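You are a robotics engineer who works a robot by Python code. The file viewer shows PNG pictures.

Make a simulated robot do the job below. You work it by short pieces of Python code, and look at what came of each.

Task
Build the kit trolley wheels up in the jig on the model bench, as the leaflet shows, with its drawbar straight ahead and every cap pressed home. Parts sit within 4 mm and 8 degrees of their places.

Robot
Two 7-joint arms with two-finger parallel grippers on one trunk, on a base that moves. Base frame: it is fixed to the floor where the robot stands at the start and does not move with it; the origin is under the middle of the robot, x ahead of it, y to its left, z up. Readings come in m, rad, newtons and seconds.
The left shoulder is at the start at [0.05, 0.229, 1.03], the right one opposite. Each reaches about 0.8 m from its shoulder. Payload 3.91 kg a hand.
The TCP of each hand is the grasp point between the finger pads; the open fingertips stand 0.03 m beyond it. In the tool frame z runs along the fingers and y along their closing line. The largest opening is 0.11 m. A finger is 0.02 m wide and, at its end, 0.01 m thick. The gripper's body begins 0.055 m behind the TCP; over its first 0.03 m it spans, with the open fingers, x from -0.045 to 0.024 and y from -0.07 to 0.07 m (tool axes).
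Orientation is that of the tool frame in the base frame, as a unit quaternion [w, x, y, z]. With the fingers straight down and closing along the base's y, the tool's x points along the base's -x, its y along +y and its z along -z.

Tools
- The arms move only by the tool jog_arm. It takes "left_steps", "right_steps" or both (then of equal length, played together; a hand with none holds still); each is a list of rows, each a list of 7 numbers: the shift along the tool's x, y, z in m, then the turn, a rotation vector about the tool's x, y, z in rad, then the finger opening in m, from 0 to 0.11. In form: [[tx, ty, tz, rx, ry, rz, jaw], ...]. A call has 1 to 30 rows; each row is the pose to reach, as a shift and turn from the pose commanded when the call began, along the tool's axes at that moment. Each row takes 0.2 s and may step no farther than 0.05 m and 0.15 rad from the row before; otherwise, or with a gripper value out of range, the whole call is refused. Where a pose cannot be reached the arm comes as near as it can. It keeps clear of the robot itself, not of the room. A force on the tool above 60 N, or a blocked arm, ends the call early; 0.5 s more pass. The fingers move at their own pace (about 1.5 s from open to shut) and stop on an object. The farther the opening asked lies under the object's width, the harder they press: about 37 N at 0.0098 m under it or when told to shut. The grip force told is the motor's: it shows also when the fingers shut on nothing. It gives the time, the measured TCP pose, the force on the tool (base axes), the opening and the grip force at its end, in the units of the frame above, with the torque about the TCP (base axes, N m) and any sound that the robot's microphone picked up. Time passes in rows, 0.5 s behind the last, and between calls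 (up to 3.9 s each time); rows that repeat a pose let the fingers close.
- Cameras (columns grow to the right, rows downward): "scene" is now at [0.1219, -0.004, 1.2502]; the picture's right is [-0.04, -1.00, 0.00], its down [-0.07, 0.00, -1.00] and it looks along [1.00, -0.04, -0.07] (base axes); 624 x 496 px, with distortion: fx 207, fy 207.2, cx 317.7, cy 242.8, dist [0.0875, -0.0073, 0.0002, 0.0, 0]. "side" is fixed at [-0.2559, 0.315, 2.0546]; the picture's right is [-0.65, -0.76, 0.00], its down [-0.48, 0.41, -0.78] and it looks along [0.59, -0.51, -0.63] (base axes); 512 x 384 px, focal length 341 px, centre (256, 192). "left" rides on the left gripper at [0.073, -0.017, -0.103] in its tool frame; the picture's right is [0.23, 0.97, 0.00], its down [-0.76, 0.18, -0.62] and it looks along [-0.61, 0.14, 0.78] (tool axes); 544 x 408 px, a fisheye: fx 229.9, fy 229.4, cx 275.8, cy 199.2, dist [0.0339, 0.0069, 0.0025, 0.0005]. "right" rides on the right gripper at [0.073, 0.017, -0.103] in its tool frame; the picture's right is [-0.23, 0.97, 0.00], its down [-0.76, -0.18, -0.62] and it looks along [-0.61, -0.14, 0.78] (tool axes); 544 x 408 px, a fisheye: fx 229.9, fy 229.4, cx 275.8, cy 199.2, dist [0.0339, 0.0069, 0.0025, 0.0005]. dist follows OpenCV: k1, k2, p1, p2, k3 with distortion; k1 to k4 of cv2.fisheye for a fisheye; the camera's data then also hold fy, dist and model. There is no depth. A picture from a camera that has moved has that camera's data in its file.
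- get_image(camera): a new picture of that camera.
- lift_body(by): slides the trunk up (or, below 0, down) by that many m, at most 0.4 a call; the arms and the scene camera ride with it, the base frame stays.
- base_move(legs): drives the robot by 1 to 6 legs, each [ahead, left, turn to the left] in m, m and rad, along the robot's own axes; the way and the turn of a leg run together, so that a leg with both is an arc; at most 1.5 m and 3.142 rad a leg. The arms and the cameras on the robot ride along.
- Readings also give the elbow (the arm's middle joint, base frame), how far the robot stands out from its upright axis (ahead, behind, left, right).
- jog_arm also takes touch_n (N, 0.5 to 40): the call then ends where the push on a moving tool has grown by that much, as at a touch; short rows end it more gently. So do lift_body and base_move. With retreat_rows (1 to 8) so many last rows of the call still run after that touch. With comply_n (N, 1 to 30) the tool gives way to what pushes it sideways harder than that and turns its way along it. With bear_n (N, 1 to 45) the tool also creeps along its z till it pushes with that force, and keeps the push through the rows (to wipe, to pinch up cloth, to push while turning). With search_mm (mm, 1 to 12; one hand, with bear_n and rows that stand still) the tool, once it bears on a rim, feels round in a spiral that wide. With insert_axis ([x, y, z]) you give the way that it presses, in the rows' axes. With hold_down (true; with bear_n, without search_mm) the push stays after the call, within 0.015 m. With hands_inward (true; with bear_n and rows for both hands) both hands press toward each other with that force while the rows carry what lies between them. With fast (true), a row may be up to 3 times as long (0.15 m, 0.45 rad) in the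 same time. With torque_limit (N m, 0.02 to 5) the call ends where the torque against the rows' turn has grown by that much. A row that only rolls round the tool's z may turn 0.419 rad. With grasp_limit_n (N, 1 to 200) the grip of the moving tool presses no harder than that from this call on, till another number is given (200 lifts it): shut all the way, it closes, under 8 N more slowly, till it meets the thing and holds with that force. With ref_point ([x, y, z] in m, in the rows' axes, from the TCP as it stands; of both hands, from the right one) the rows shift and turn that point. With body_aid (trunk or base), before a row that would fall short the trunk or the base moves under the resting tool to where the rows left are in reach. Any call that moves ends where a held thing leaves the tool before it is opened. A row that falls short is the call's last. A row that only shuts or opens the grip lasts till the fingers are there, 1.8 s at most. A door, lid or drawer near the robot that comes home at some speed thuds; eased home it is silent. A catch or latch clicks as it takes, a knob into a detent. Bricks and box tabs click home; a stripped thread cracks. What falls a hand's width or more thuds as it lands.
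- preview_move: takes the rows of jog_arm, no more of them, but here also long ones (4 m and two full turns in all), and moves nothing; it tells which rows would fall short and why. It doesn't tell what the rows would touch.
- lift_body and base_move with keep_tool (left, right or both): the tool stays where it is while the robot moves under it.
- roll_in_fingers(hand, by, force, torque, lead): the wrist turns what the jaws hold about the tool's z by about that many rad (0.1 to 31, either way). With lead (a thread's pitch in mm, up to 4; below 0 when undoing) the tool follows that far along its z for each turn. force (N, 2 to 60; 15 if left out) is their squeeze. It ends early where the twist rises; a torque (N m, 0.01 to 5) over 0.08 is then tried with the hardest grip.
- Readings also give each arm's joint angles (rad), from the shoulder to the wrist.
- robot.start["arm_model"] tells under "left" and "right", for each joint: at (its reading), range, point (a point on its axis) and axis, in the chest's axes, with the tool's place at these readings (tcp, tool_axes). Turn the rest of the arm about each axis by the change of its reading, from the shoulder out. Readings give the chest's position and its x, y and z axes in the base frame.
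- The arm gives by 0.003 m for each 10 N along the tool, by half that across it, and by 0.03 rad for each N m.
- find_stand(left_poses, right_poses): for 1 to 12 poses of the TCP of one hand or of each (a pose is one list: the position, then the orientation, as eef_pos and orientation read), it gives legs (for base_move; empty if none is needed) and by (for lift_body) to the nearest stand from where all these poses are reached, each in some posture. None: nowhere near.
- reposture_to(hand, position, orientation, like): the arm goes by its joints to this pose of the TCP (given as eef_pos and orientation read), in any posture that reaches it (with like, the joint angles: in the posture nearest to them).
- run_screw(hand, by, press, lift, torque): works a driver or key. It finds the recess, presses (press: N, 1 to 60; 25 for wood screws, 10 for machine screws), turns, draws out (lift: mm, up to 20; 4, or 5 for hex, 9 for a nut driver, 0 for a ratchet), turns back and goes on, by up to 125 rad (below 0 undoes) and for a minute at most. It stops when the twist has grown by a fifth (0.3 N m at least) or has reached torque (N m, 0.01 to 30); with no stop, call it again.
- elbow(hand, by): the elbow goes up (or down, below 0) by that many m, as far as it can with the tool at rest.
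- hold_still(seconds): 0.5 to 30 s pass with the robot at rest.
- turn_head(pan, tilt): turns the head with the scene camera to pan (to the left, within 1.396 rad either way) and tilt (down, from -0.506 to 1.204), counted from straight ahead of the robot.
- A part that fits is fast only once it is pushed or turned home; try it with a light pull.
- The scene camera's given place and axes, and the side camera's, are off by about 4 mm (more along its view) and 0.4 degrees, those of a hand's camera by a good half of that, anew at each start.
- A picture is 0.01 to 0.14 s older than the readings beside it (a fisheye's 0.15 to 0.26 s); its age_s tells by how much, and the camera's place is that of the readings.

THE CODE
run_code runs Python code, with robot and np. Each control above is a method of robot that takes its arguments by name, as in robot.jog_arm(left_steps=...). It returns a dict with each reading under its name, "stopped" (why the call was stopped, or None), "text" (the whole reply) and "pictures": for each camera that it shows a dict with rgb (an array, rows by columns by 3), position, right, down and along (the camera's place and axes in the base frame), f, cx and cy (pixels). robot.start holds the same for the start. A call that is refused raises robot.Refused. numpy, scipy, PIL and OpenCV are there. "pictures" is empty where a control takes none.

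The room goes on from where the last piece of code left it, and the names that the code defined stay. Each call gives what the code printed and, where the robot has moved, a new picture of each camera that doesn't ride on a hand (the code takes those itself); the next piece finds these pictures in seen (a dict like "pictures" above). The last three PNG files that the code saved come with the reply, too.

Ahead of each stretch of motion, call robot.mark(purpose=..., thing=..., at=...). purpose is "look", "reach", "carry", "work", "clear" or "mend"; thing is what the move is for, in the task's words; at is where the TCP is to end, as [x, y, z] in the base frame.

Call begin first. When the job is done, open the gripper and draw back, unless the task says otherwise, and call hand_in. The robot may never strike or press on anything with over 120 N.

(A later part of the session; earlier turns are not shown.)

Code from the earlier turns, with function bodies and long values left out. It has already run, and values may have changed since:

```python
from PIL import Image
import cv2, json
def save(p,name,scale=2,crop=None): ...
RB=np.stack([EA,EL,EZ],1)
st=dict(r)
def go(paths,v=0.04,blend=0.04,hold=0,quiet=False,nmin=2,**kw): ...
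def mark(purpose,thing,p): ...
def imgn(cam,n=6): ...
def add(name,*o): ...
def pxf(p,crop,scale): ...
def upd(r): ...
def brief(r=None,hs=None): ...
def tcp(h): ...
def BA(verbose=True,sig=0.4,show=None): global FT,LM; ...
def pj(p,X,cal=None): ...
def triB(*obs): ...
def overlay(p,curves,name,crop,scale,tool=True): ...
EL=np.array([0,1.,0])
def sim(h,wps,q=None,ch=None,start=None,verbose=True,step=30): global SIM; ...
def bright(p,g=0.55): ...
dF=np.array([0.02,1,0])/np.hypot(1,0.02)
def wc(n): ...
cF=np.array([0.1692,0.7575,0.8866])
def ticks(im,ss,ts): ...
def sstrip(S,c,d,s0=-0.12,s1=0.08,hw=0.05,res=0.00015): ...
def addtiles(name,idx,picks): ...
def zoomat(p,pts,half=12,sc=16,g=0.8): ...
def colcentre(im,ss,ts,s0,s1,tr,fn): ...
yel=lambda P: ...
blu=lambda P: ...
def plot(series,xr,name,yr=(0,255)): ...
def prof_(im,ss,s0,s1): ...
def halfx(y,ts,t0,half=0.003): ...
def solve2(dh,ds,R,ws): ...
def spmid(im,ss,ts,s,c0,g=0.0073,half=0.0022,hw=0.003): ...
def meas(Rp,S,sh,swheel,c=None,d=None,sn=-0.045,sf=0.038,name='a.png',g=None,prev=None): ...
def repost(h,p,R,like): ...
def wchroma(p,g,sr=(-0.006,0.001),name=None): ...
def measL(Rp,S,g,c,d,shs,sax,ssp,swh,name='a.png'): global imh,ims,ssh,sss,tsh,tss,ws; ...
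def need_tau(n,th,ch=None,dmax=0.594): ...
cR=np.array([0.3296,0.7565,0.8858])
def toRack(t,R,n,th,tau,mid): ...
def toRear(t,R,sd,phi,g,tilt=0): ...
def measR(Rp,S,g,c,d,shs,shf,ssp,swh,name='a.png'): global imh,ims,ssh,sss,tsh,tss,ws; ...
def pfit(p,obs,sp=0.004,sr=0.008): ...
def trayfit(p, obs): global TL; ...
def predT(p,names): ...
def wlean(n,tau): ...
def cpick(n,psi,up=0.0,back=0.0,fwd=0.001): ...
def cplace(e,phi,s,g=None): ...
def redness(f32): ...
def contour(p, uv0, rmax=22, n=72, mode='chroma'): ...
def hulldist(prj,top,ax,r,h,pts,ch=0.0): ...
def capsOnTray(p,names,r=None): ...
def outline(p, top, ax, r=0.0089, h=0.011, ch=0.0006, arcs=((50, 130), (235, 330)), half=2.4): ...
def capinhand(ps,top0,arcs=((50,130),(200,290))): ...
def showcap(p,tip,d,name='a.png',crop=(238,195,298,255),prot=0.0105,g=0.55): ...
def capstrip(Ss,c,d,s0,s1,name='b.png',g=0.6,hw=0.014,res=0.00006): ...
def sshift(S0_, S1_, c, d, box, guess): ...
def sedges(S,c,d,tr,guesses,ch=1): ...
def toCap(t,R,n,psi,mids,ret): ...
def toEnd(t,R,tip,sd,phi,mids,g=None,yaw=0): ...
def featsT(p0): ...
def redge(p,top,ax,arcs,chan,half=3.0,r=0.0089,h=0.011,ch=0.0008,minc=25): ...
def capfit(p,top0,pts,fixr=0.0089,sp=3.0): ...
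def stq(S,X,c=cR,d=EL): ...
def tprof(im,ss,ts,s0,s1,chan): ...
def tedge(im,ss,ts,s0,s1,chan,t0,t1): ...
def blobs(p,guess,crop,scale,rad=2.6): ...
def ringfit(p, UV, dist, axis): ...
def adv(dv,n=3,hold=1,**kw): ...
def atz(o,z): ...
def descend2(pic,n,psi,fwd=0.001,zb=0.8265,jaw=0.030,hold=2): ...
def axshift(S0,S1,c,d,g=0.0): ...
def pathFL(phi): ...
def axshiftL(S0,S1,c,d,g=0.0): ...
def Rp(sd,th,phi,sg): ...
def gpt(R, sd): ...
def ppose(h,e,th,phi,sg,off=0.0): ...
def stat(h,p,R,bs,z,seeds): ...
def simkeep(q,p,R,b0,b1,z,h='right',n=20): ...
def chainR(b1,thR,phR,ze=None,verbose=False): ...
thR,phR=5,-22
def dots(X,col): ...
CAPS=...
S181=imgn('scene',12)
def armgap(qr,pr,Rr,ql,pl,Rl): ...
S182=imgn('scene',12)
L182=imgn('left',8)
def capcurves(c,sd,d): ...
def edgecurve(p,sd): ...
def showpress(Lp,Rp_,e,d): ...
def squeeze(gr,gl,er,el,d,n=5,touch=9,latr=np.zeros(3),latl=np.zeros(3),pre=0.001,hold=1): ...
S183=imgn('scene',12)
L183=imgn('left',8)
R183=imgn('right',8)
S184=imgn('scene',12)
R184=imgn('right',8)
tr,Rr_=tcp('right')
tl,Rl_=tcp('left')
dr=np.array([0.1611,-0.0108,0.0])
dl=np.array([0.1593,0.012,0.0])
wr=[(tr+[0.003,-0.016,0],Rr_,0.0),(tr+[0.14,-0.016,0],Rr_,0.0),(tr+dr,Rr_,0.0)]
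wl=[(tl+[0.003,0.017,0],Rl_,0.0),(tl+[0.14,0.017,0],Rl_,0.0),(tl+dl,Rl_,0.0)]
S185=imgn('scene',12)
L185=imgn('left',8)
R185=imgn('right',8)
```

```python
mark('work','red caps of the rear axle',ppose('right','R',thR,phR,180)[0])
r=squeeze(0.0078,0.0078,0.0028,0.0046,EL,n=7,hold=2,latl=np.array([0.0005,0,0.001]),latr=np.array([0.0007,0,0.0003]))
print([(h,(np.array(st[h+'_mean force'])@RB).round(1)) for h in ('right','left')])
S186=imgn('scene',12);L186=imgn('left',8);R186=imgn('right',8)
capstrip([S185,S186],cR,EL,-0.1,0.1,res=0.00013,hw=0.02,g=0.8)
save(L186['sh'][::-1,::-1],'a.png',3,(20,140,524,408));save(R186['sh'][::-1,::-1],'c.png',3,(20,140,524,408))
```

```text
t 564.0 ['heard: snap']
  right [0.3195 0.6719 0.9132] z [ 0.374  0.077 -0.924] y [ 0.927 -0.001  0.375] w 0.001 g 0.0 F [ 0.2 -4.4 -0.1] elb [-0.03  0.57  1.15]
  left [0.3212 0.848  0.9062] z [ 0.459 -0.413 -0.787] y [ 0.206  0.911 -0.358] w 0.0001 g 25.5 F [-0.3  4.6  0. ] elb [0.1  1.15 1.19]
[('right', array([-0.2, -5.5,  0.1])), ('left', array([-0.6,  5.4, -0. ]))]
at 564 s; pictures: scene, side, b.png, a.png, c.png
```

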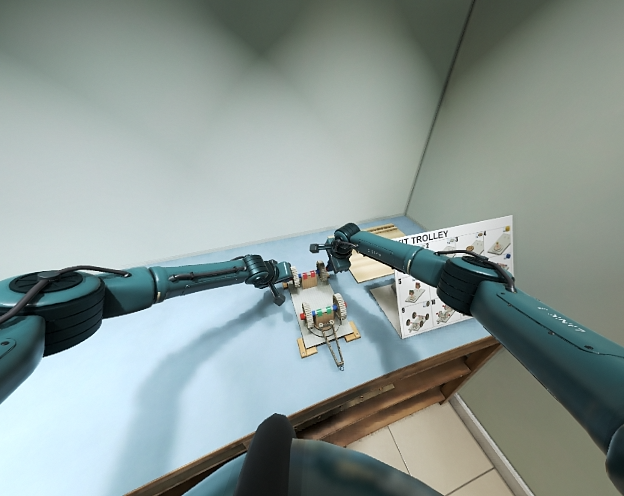

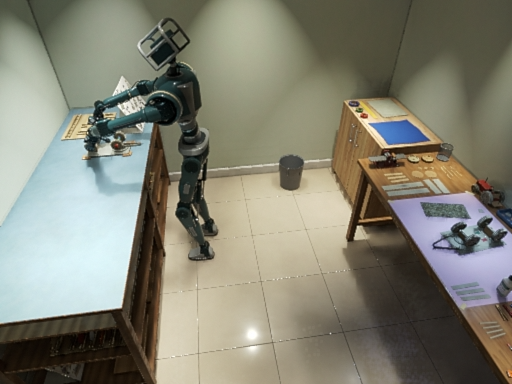

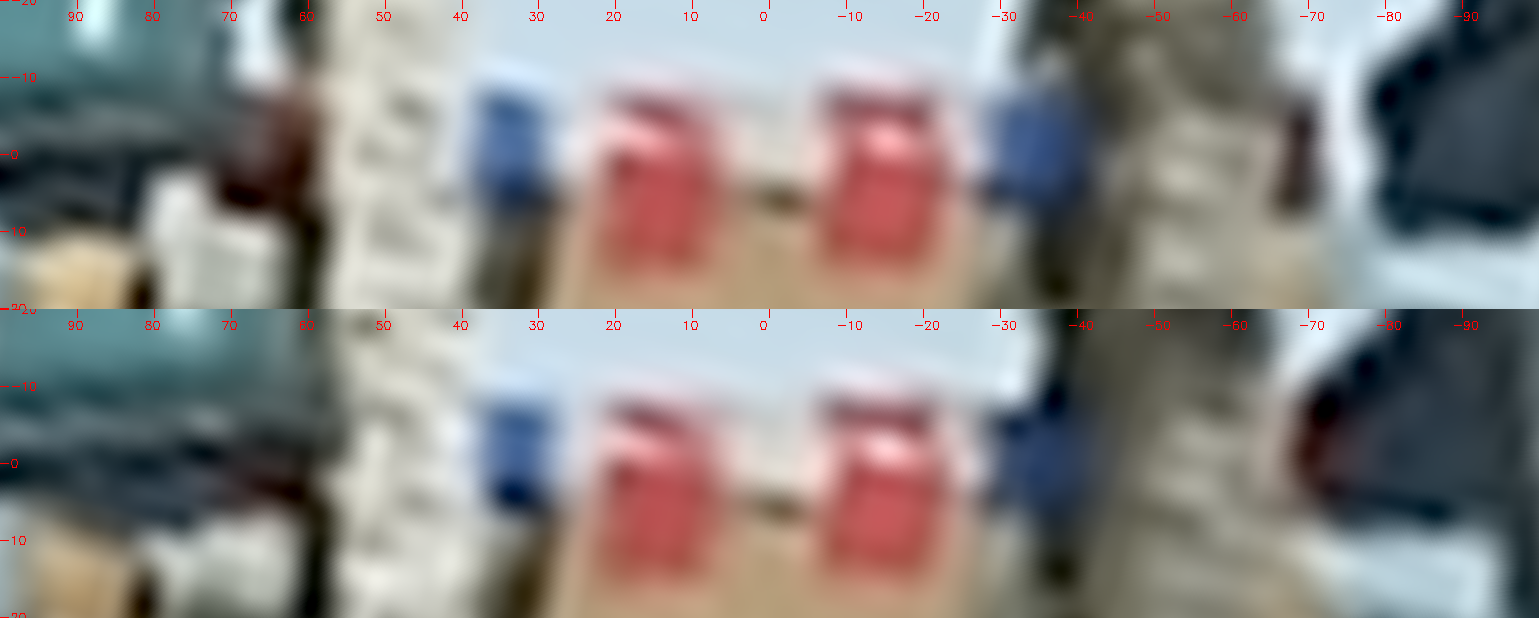

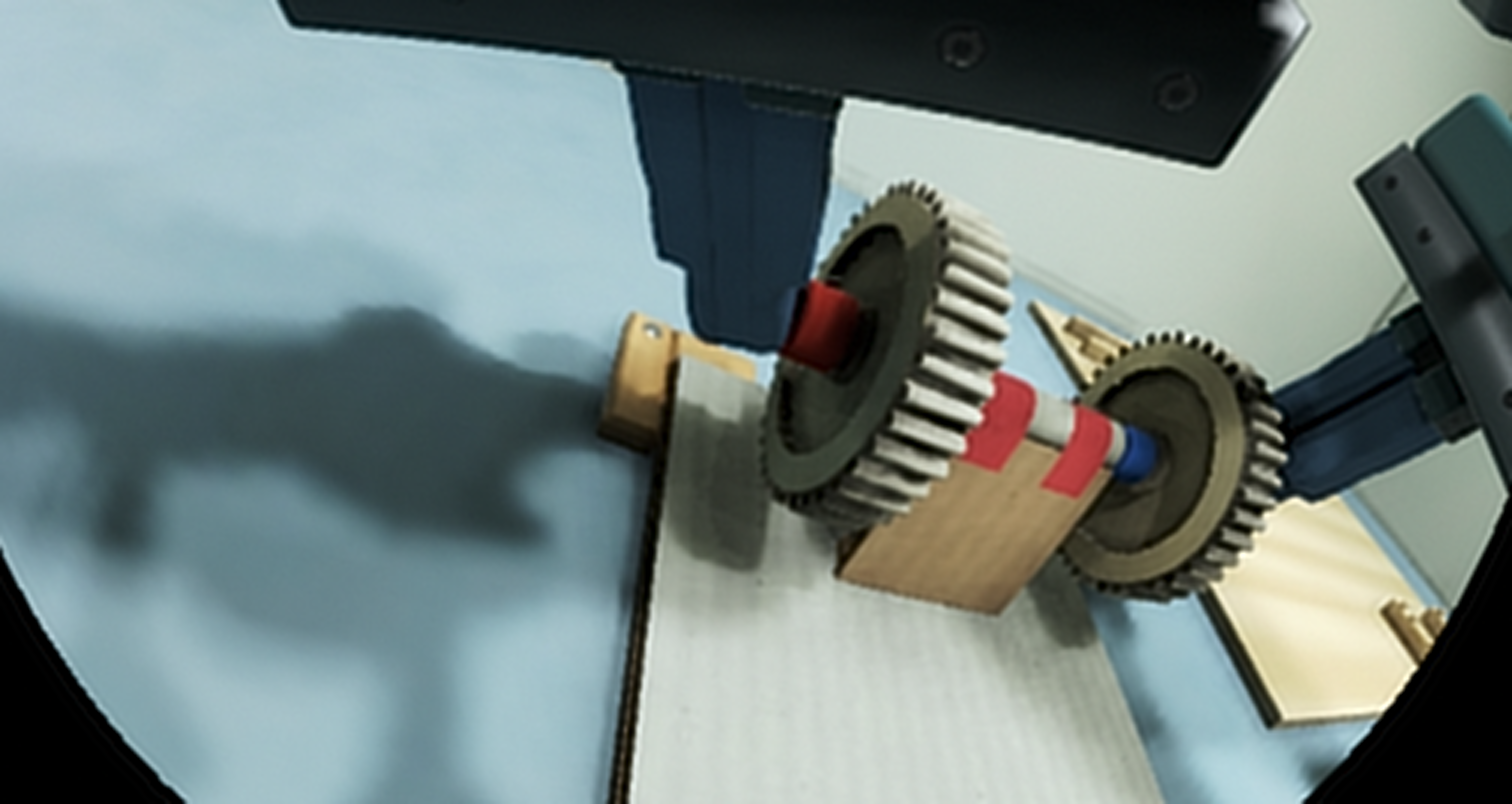

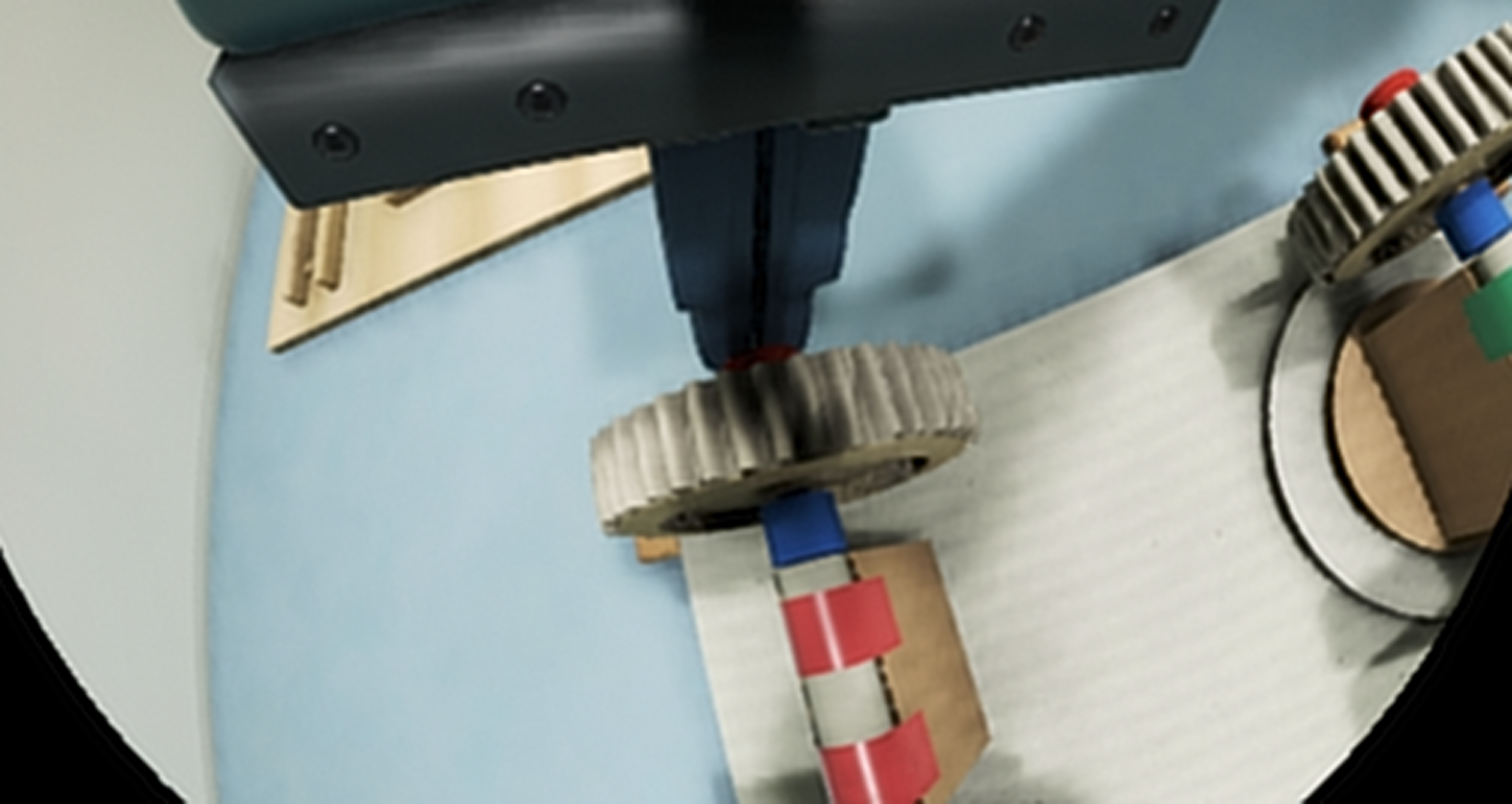

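```python
tr,Rr_=tcp('right');tl,Rl_=tcp('left')
er=np.array([0.20,0.655,1.09]);el=np.array([0.19,0.95,1.09])
wr=[(tr+[0,-0.017,0.002],Rr_,0.0),(tr+[-0.01,-0.018,0.07],Rr_,0.03),(er,Rp(1,3,-12,180),0.09)]
wl=[(tl+[0,0.018,0.002],Rl_,0.0),(tl+[-0.015,0.035,0.07],Rl_,0.02),(el,Rp(-1,15,-18,-90),0.09)]
qr=sim('right',wr);ql=sim('left',wl);print(armgap(qr,er,wr[-1][1],ql,el,wl[-1][1]))
mark('clear','trolley',er)
r=go({'right':wr,'left':wl},v=0.03,blend=0.016,hold=2)
S187=imgn('scene',16);L187=imgn('left',12);R187=imgn('right',12)
save(R187['sh'][::-1,::-1],'c.png',3,(20,100,524,408));save(L187['sh'][::-1,::-1],'b.png',3,(20,100,524,408));save(S187['rgb'],'a.png',8,(270,250,375,380))
```

```text
right err 0.0000 {'leaf': 0.032, 'wall': 0.356, 'back': 0.336, 'bench': 0.12, 'obj': 0.039} margin 0.47 dq 0.12 q4 0.88 q6 0.99 q [ 1.4   0.7  -1.3   1.6  -1.79  1.54 -0.89] elb [-0.08  0.47  1.23]
left err 0.0000 {'leaf': 0.297, 'wall': 0.769, 'back': 0.352, 'bench': 0.103, 'obj': 0.04} margin 0.55 dq 0.11 q4 1.15 q6 0.51 q [ 1.81  0.7  -1.86  1.97  1.4  -1.07  1.47] elb [0.07 1.29 1.32]
0.1636136966733465
t 567.2 
  right [0.2006 0.6573 1.0888] z [ 0.205  0.066 -0.977] y [0.979 0.002 0.205] w 0.0902 g 0.0 F [-0.  -0.4  0.2] elb [-0.08  0.47  1.23]
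  left [0.1898 0.9494 1.0893] z [ 0.295 -0.273 -0.916] y [ 0.088  0.962 -0.259] w 0.0896 g 0.2 F [-0.   0.6 -0.6] elb [0.06 1.29 1.32]
at 567 s; pictures: scene, side, c.png, b.png, a.png
```

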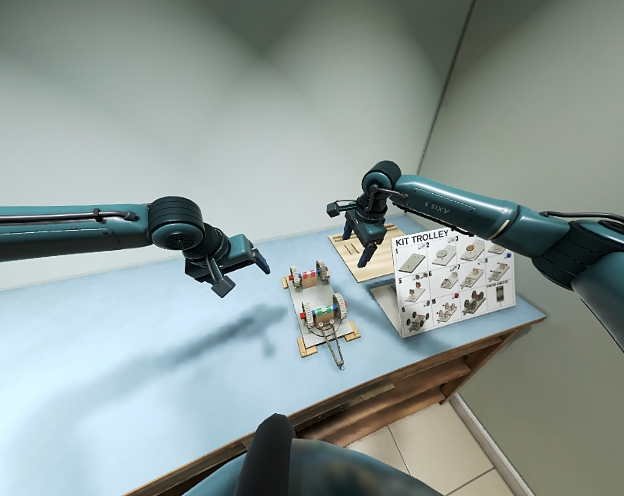

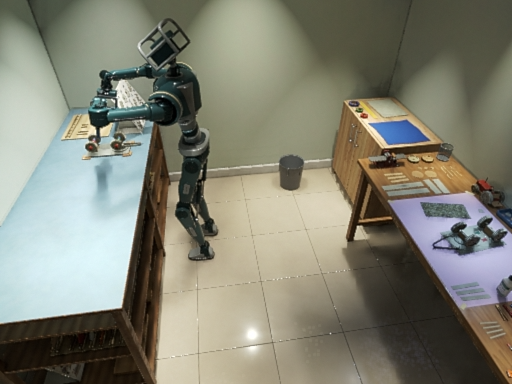

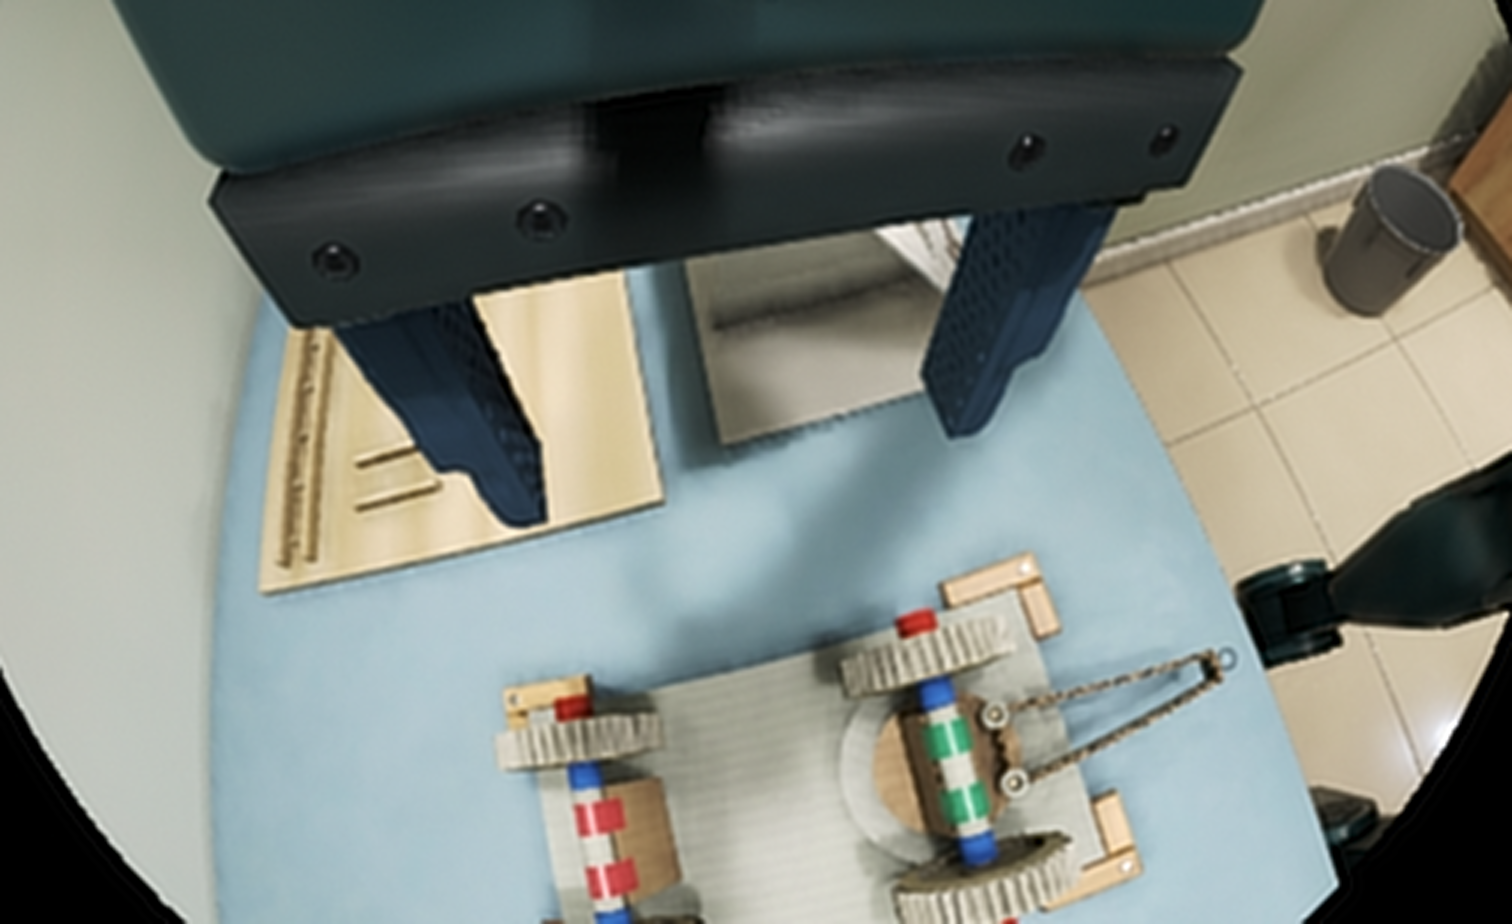

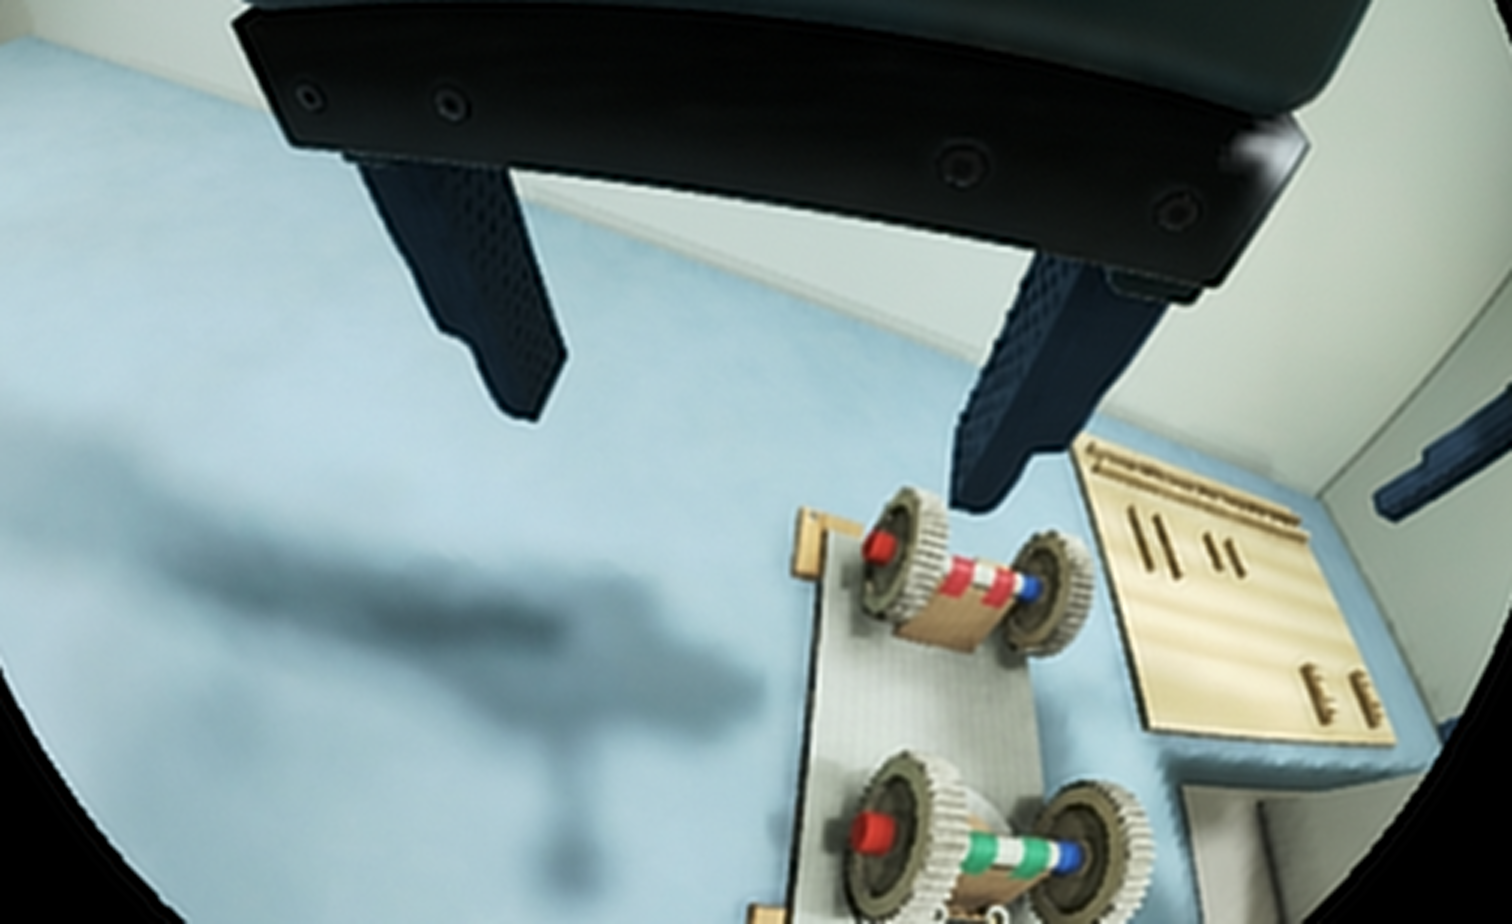

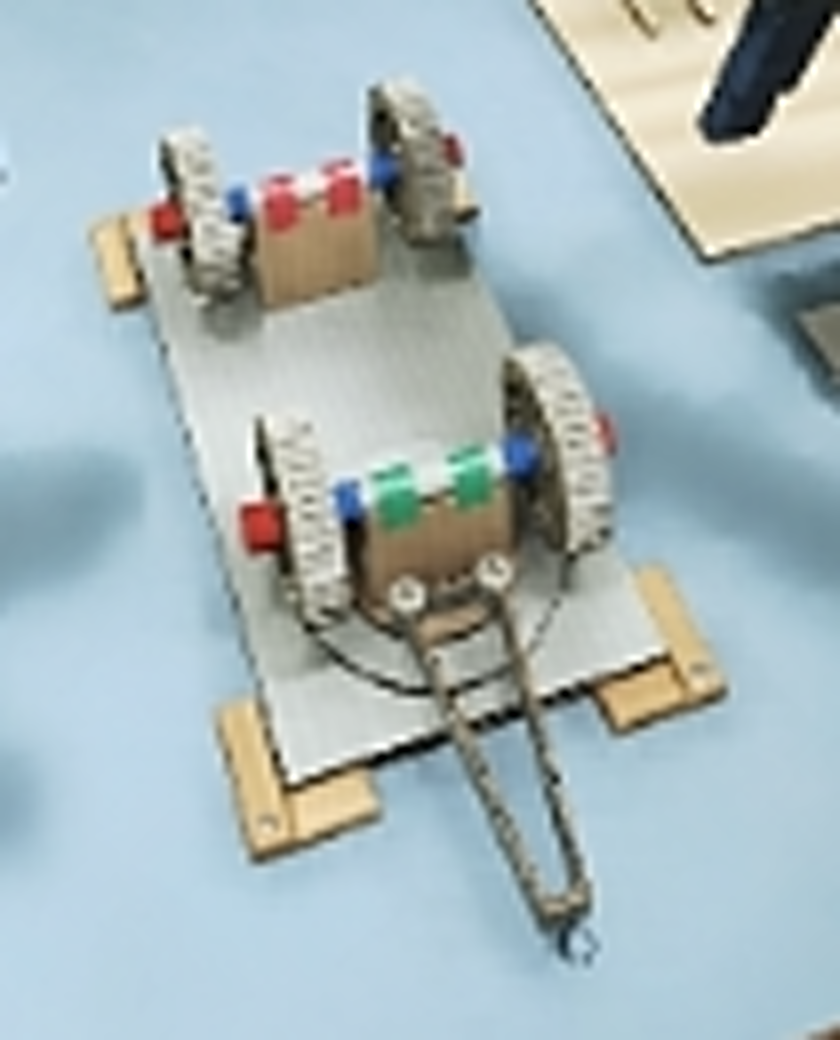

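```python
f=pxf(R187,(20,100),3)
add('sFR',f(1025,567));add('sFL',f(1126,866));add('sBR',f(513,698));BA(verbose=False);print(R187['ex']*1e3)
tipD=triB(f(1212,666),pxf(S187,(270,250),8)(566,908))[0]
eR=triB(f(994,714),pxf(S187,(270,250),8)(494,572))[0];eL=triB(f(1015,783),pxf(S187,(270,250),8)(406,597))[0]
mid=(eR+eL)/2;print('tip',tipD,'eyes',eR,eL)
jig=(LM['sBL']+LM['sBR']-LM['sFL']-LM['sFR'])/2;ja=np.degrees(np.arctan2(jig[1],jig[0]));d_=mid-tipD
print('jig axis %.2f deg, drawbar %.2f deg, eye line %.2f'%(ja,np.degrees(np.arctan2(d_[1],d_[0])),np.degrees(np.arctan2(-(eL-eR)[0],(eL-eR)[1]))),'jig centre l',np.mean([LM[n][1] for n in('sFL','sFR','sBL','sBR')]))
def ortho(p,z,a0=0.0,a1=0.42,l0=0.655,l1=0.86,res=0.0003):
    A,L_=np.meshgrid(np.arange(a0,a1,res),np.arange(l1,l0,-res));X=np.c_[A.ravel(),L_.ravel(),np.full(A.size,z)]
    uv=pj(p,X).reshape(*A.shape,2).astype(np.float32);im=cv2.remap(p['sh'],uv[...,0],uv[...,1],cv2.INTER_CUBIC)
    for l in np.arange(0.67,0.85,0.01): y=int((l1-l)/res);cv2.line(im,(0,y),(12,y),(255,0,0),1);cv2.putText(im,'%d'%round(l*1000),(14,y+4),0,.4,(255,0,0))
    y=int((l1-0.7565)/res);im[y,::4]=(255,0,255);return im
Image.fromarray(ortho(R187,0.886)).save('a.png')
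ims=[]
for c_,d2 in ((cF,dF),(cR,EL)):
    im,ss,ts,_=sstrip(S187,c_,d2,s0=-0.085,s1=0.085,hw=0.014,res=0.00011);ims.append(ticks(im,ss,ts))
Image.fromarray(np.vstack(ims)).save('b.png')
save(S187['rgb'],'c.png',9,(390,222,522,342))
```

```text
[ 0.1607  0.0399 -0.0603  0.6053  2.1901 -1.2411]
tip [0.2964 0.8054 1.4454] eyes [0.2195 0.8126 1.4096] [0.2209 0.7961 1.4034]
jig axis -0.02 deg, drawbar -179.24 deg, eye line -175.17 jig centre l 0.7572549813827358
at 567 s; pictures: a.png, b.png, c.png
```

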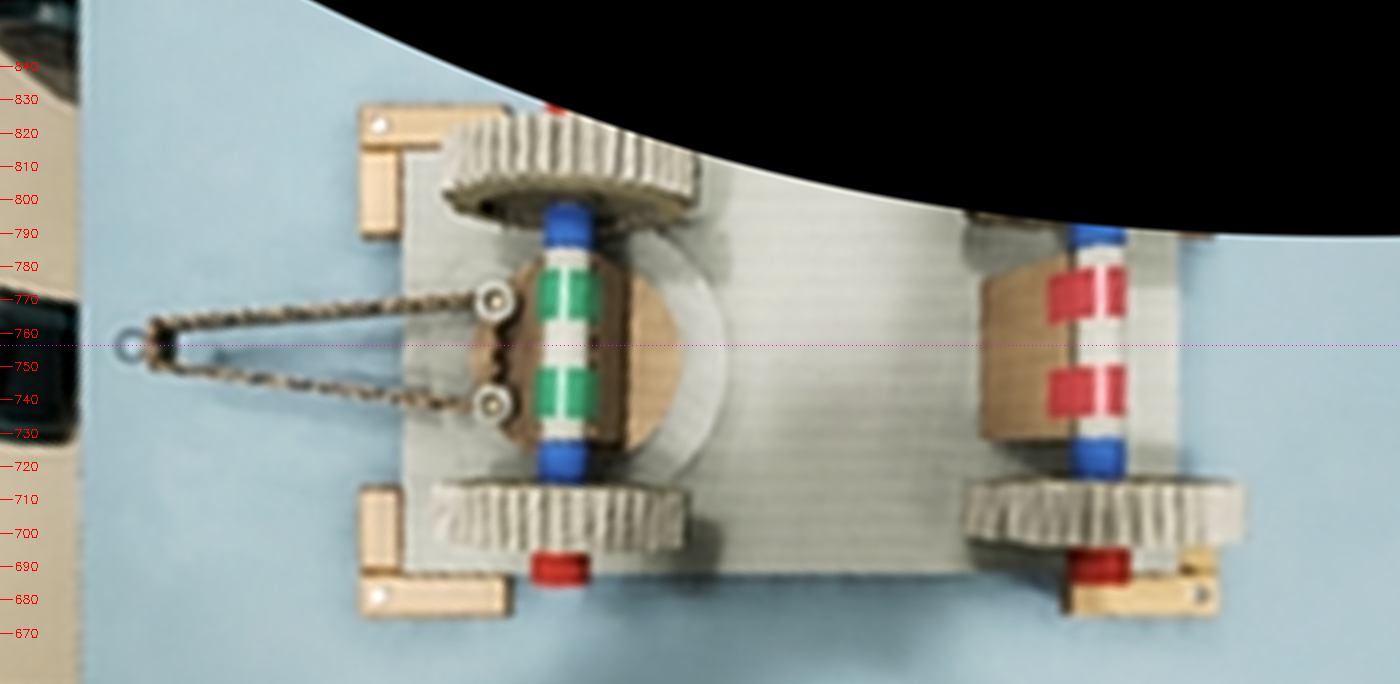

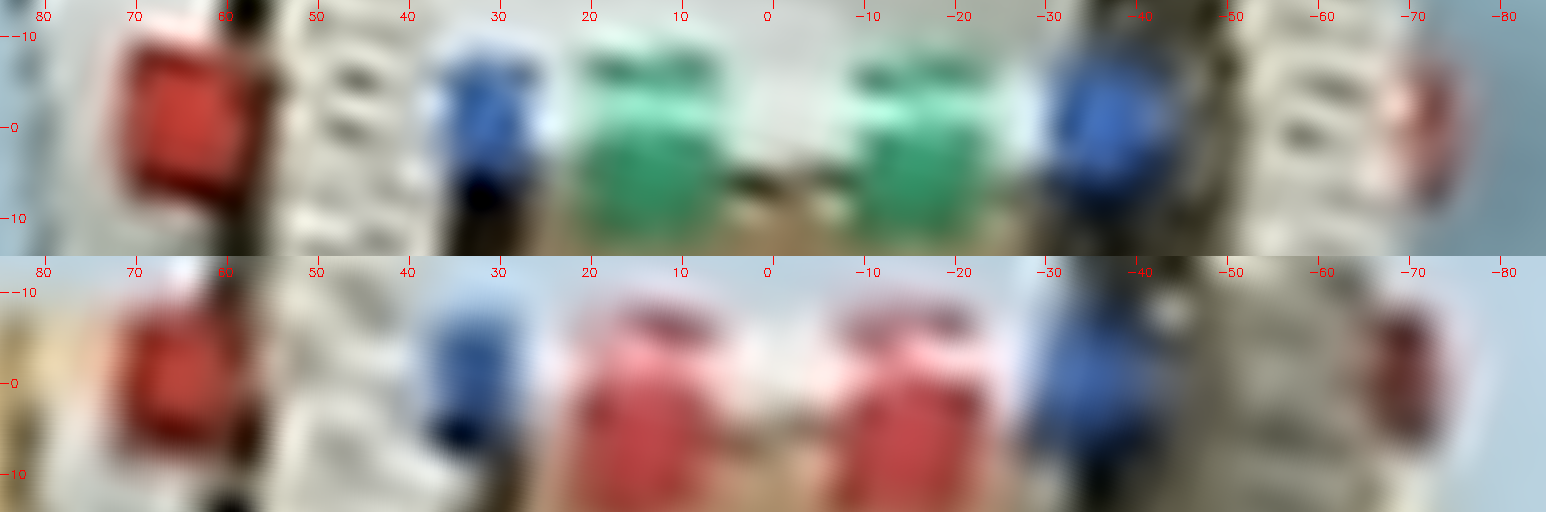

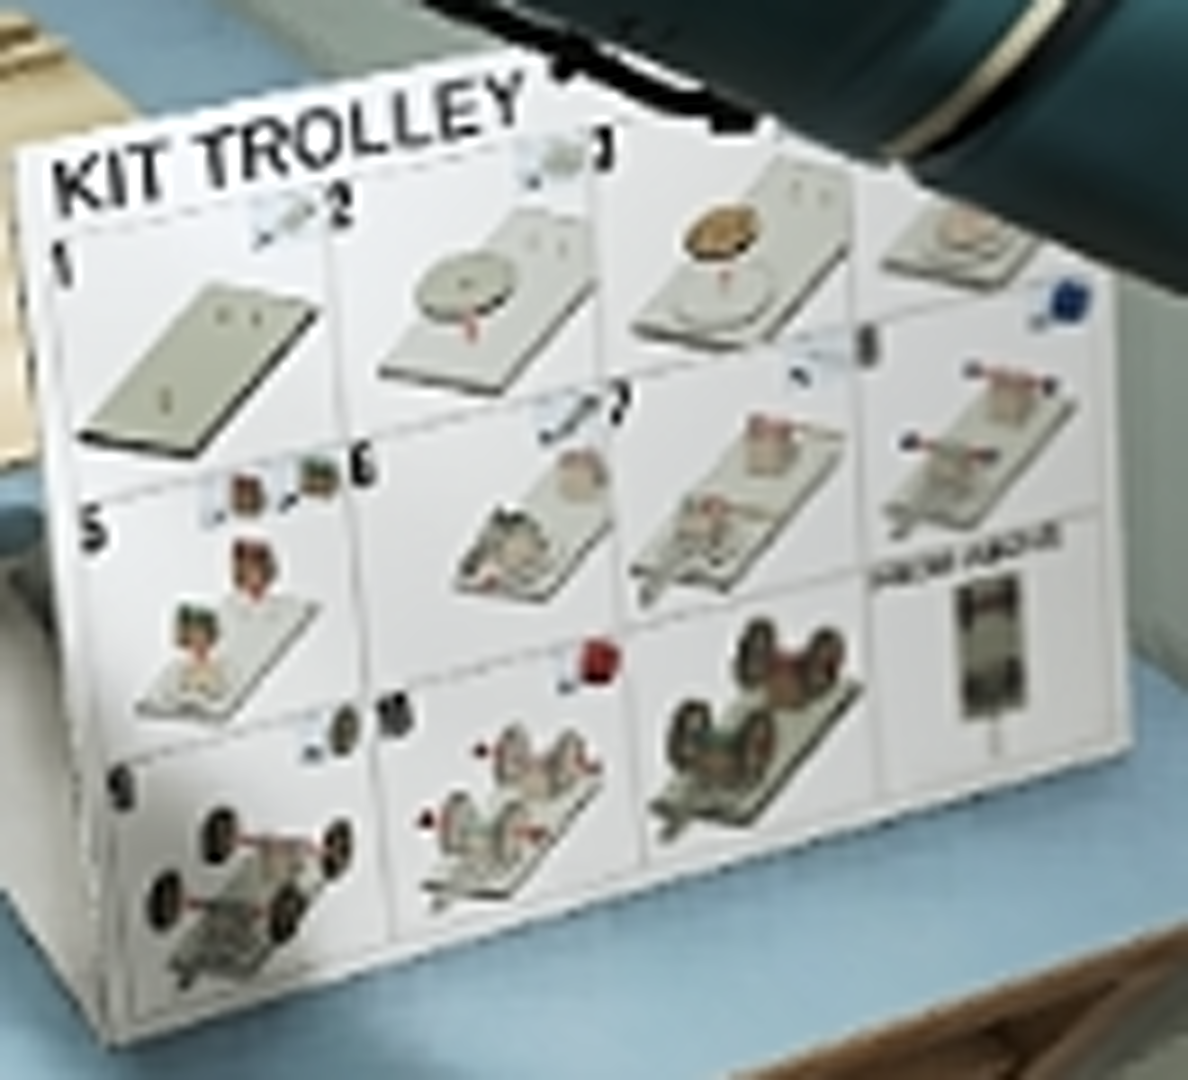

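```python
ims=[]
for c_,d2 in ((cF,dF),(cR,EL)):
    for S_ in (S181,S187):
        im,ss,ts,_=sstrip(S_,c_,d2,s0=-0.085,s1=0.085,hw=0.012,res=0.00011);ims.append(ticks(im,ss,ts))
Image.fromarray(np.vstack(ims)).save('b.png')
for c_,d2 in ((cF,dF),(cR,EL)): 
    for nm,box in (('L cap',(0.054,0.076,-0.011,0.011)),('tube',(-0.026,0.026,-0.008,0.012)),('R cap',(-0.080,-0.064,-0.011,0.011))):
        print(nm,end=' ');sshift(S181,S187,c_,d2,box,(0,0))
cF2=np.array([0.1703,0.8257,0.886]);cR2=np.array([0.3296,0.8275,0.886])
a=overlay(bright(L187,0.8),capcurves(cF2,-1,dF),None,(290,355,340,400),14,tool=False);b=overlay(bright(L187,0.8),capcurves(cR2,-1,EL),None,(290,260,340,305),14,tool=False)
Image.fromarray(np.hstack([a,b])).save('a.png')
Image.fromarray(np.hstack([overlay(bright(p,0.7),[],None,(265,205,345,285),7) for p in (L182,L183,L186)])).save('c.png')
```

```text
L cap scene shift s 1.00 t -1.10 (match 0.91)
tube scene shift s 0.00 t -0.40 (match 0.95)
R cap scene shift s 0.80 t 1.30 (match 0.86)
L cap scene shift s -1.60 t -0.60 (match 0.88)
tube scene shift s -0.20 t -0.10 (match 0.92)
R cap scene shift s 0.10 t -0.70 (match 0.86)
at 567 s; pictures: b.png, a.png, c.png
```

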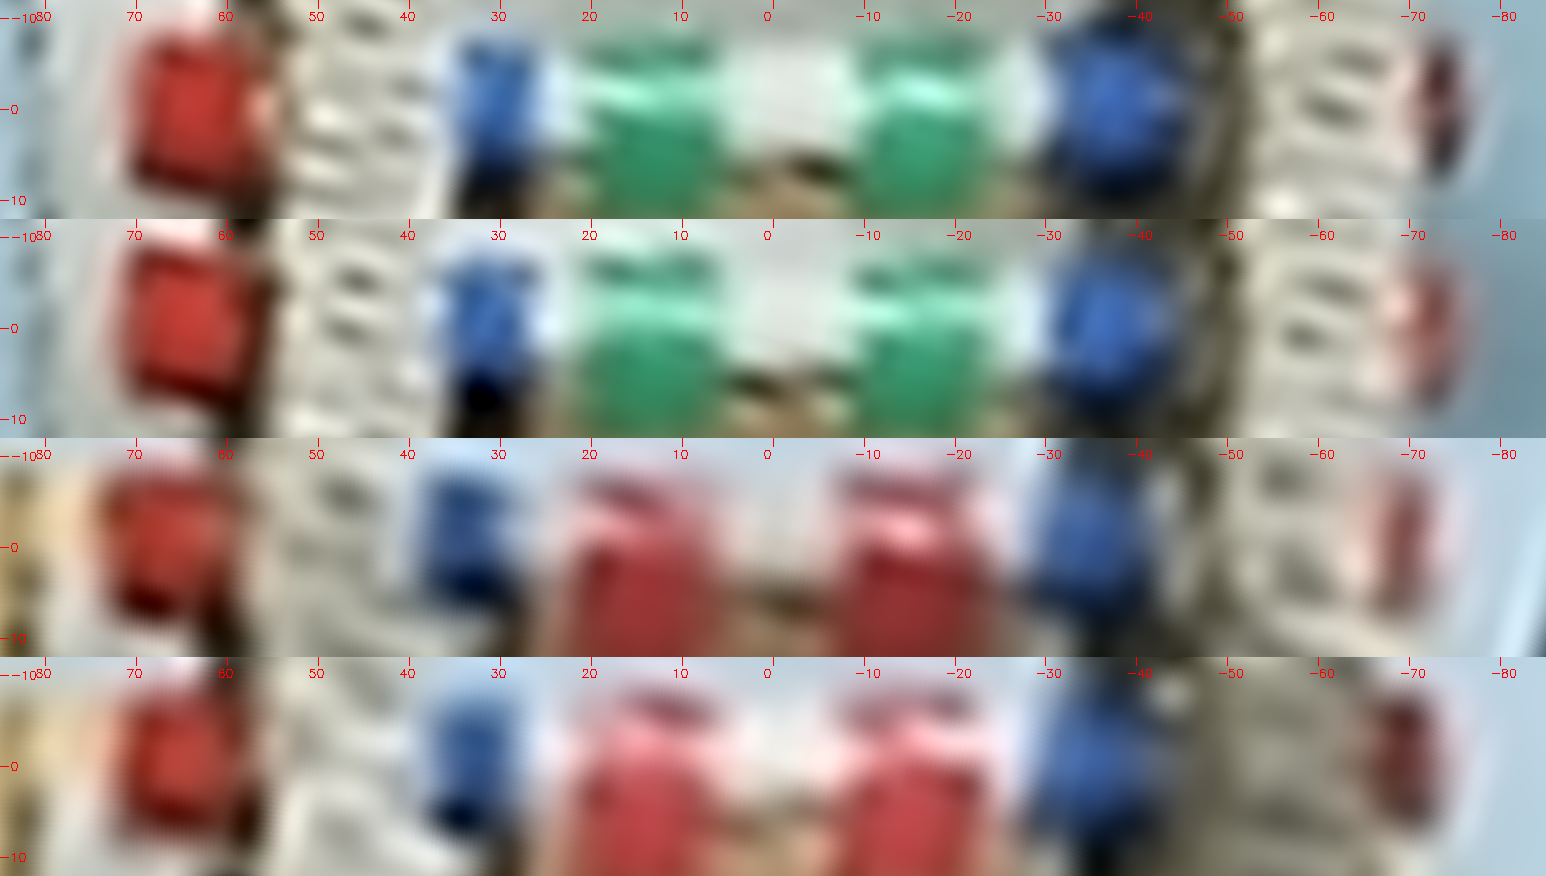

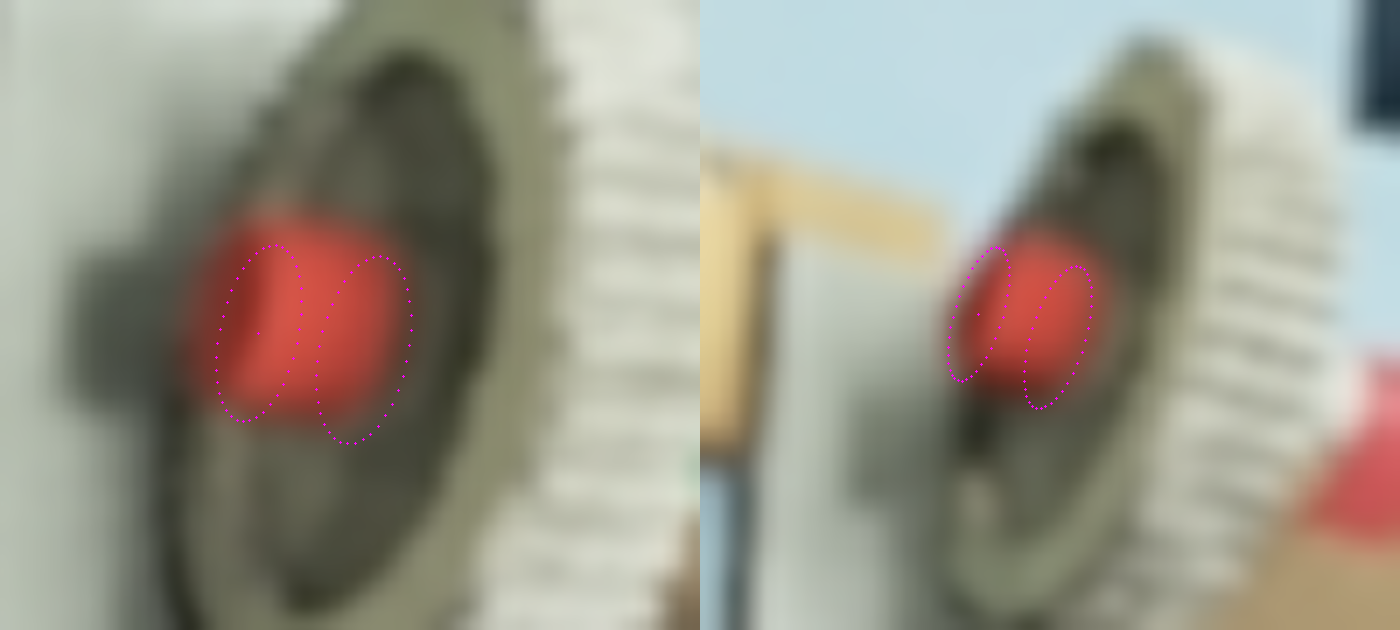

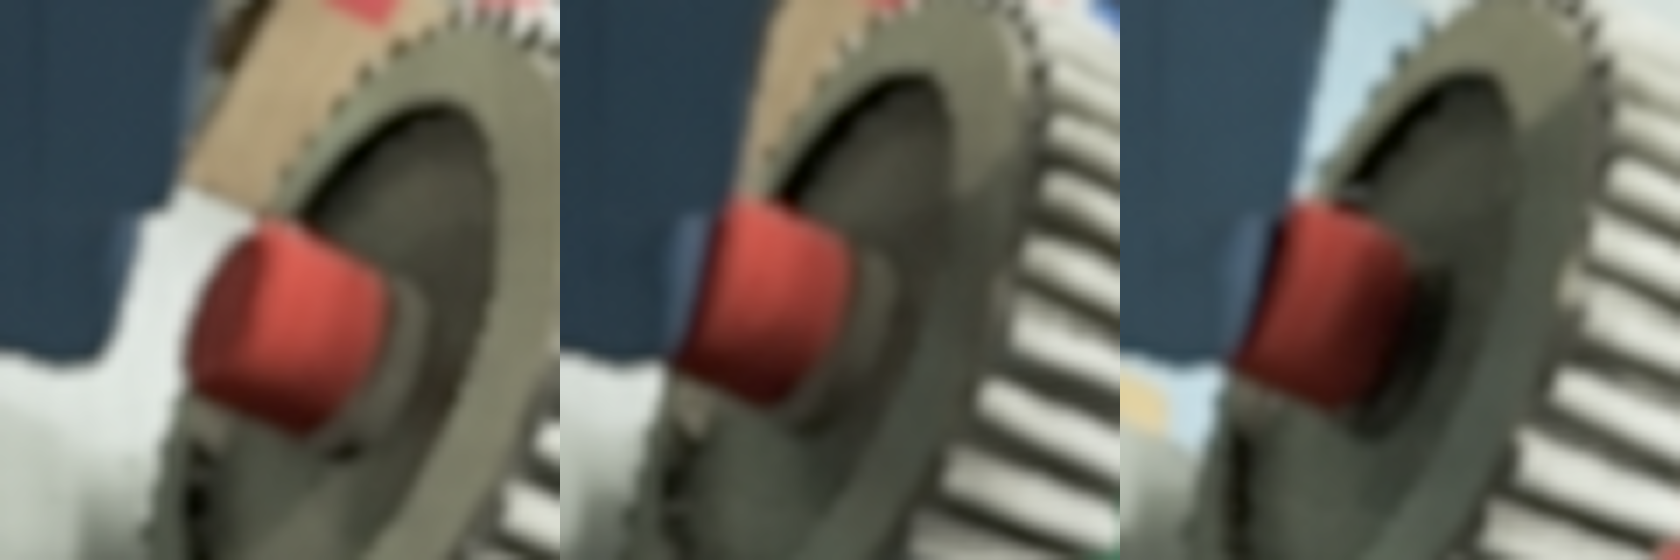

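Request:
hand_in()

```text
Handed in.
```

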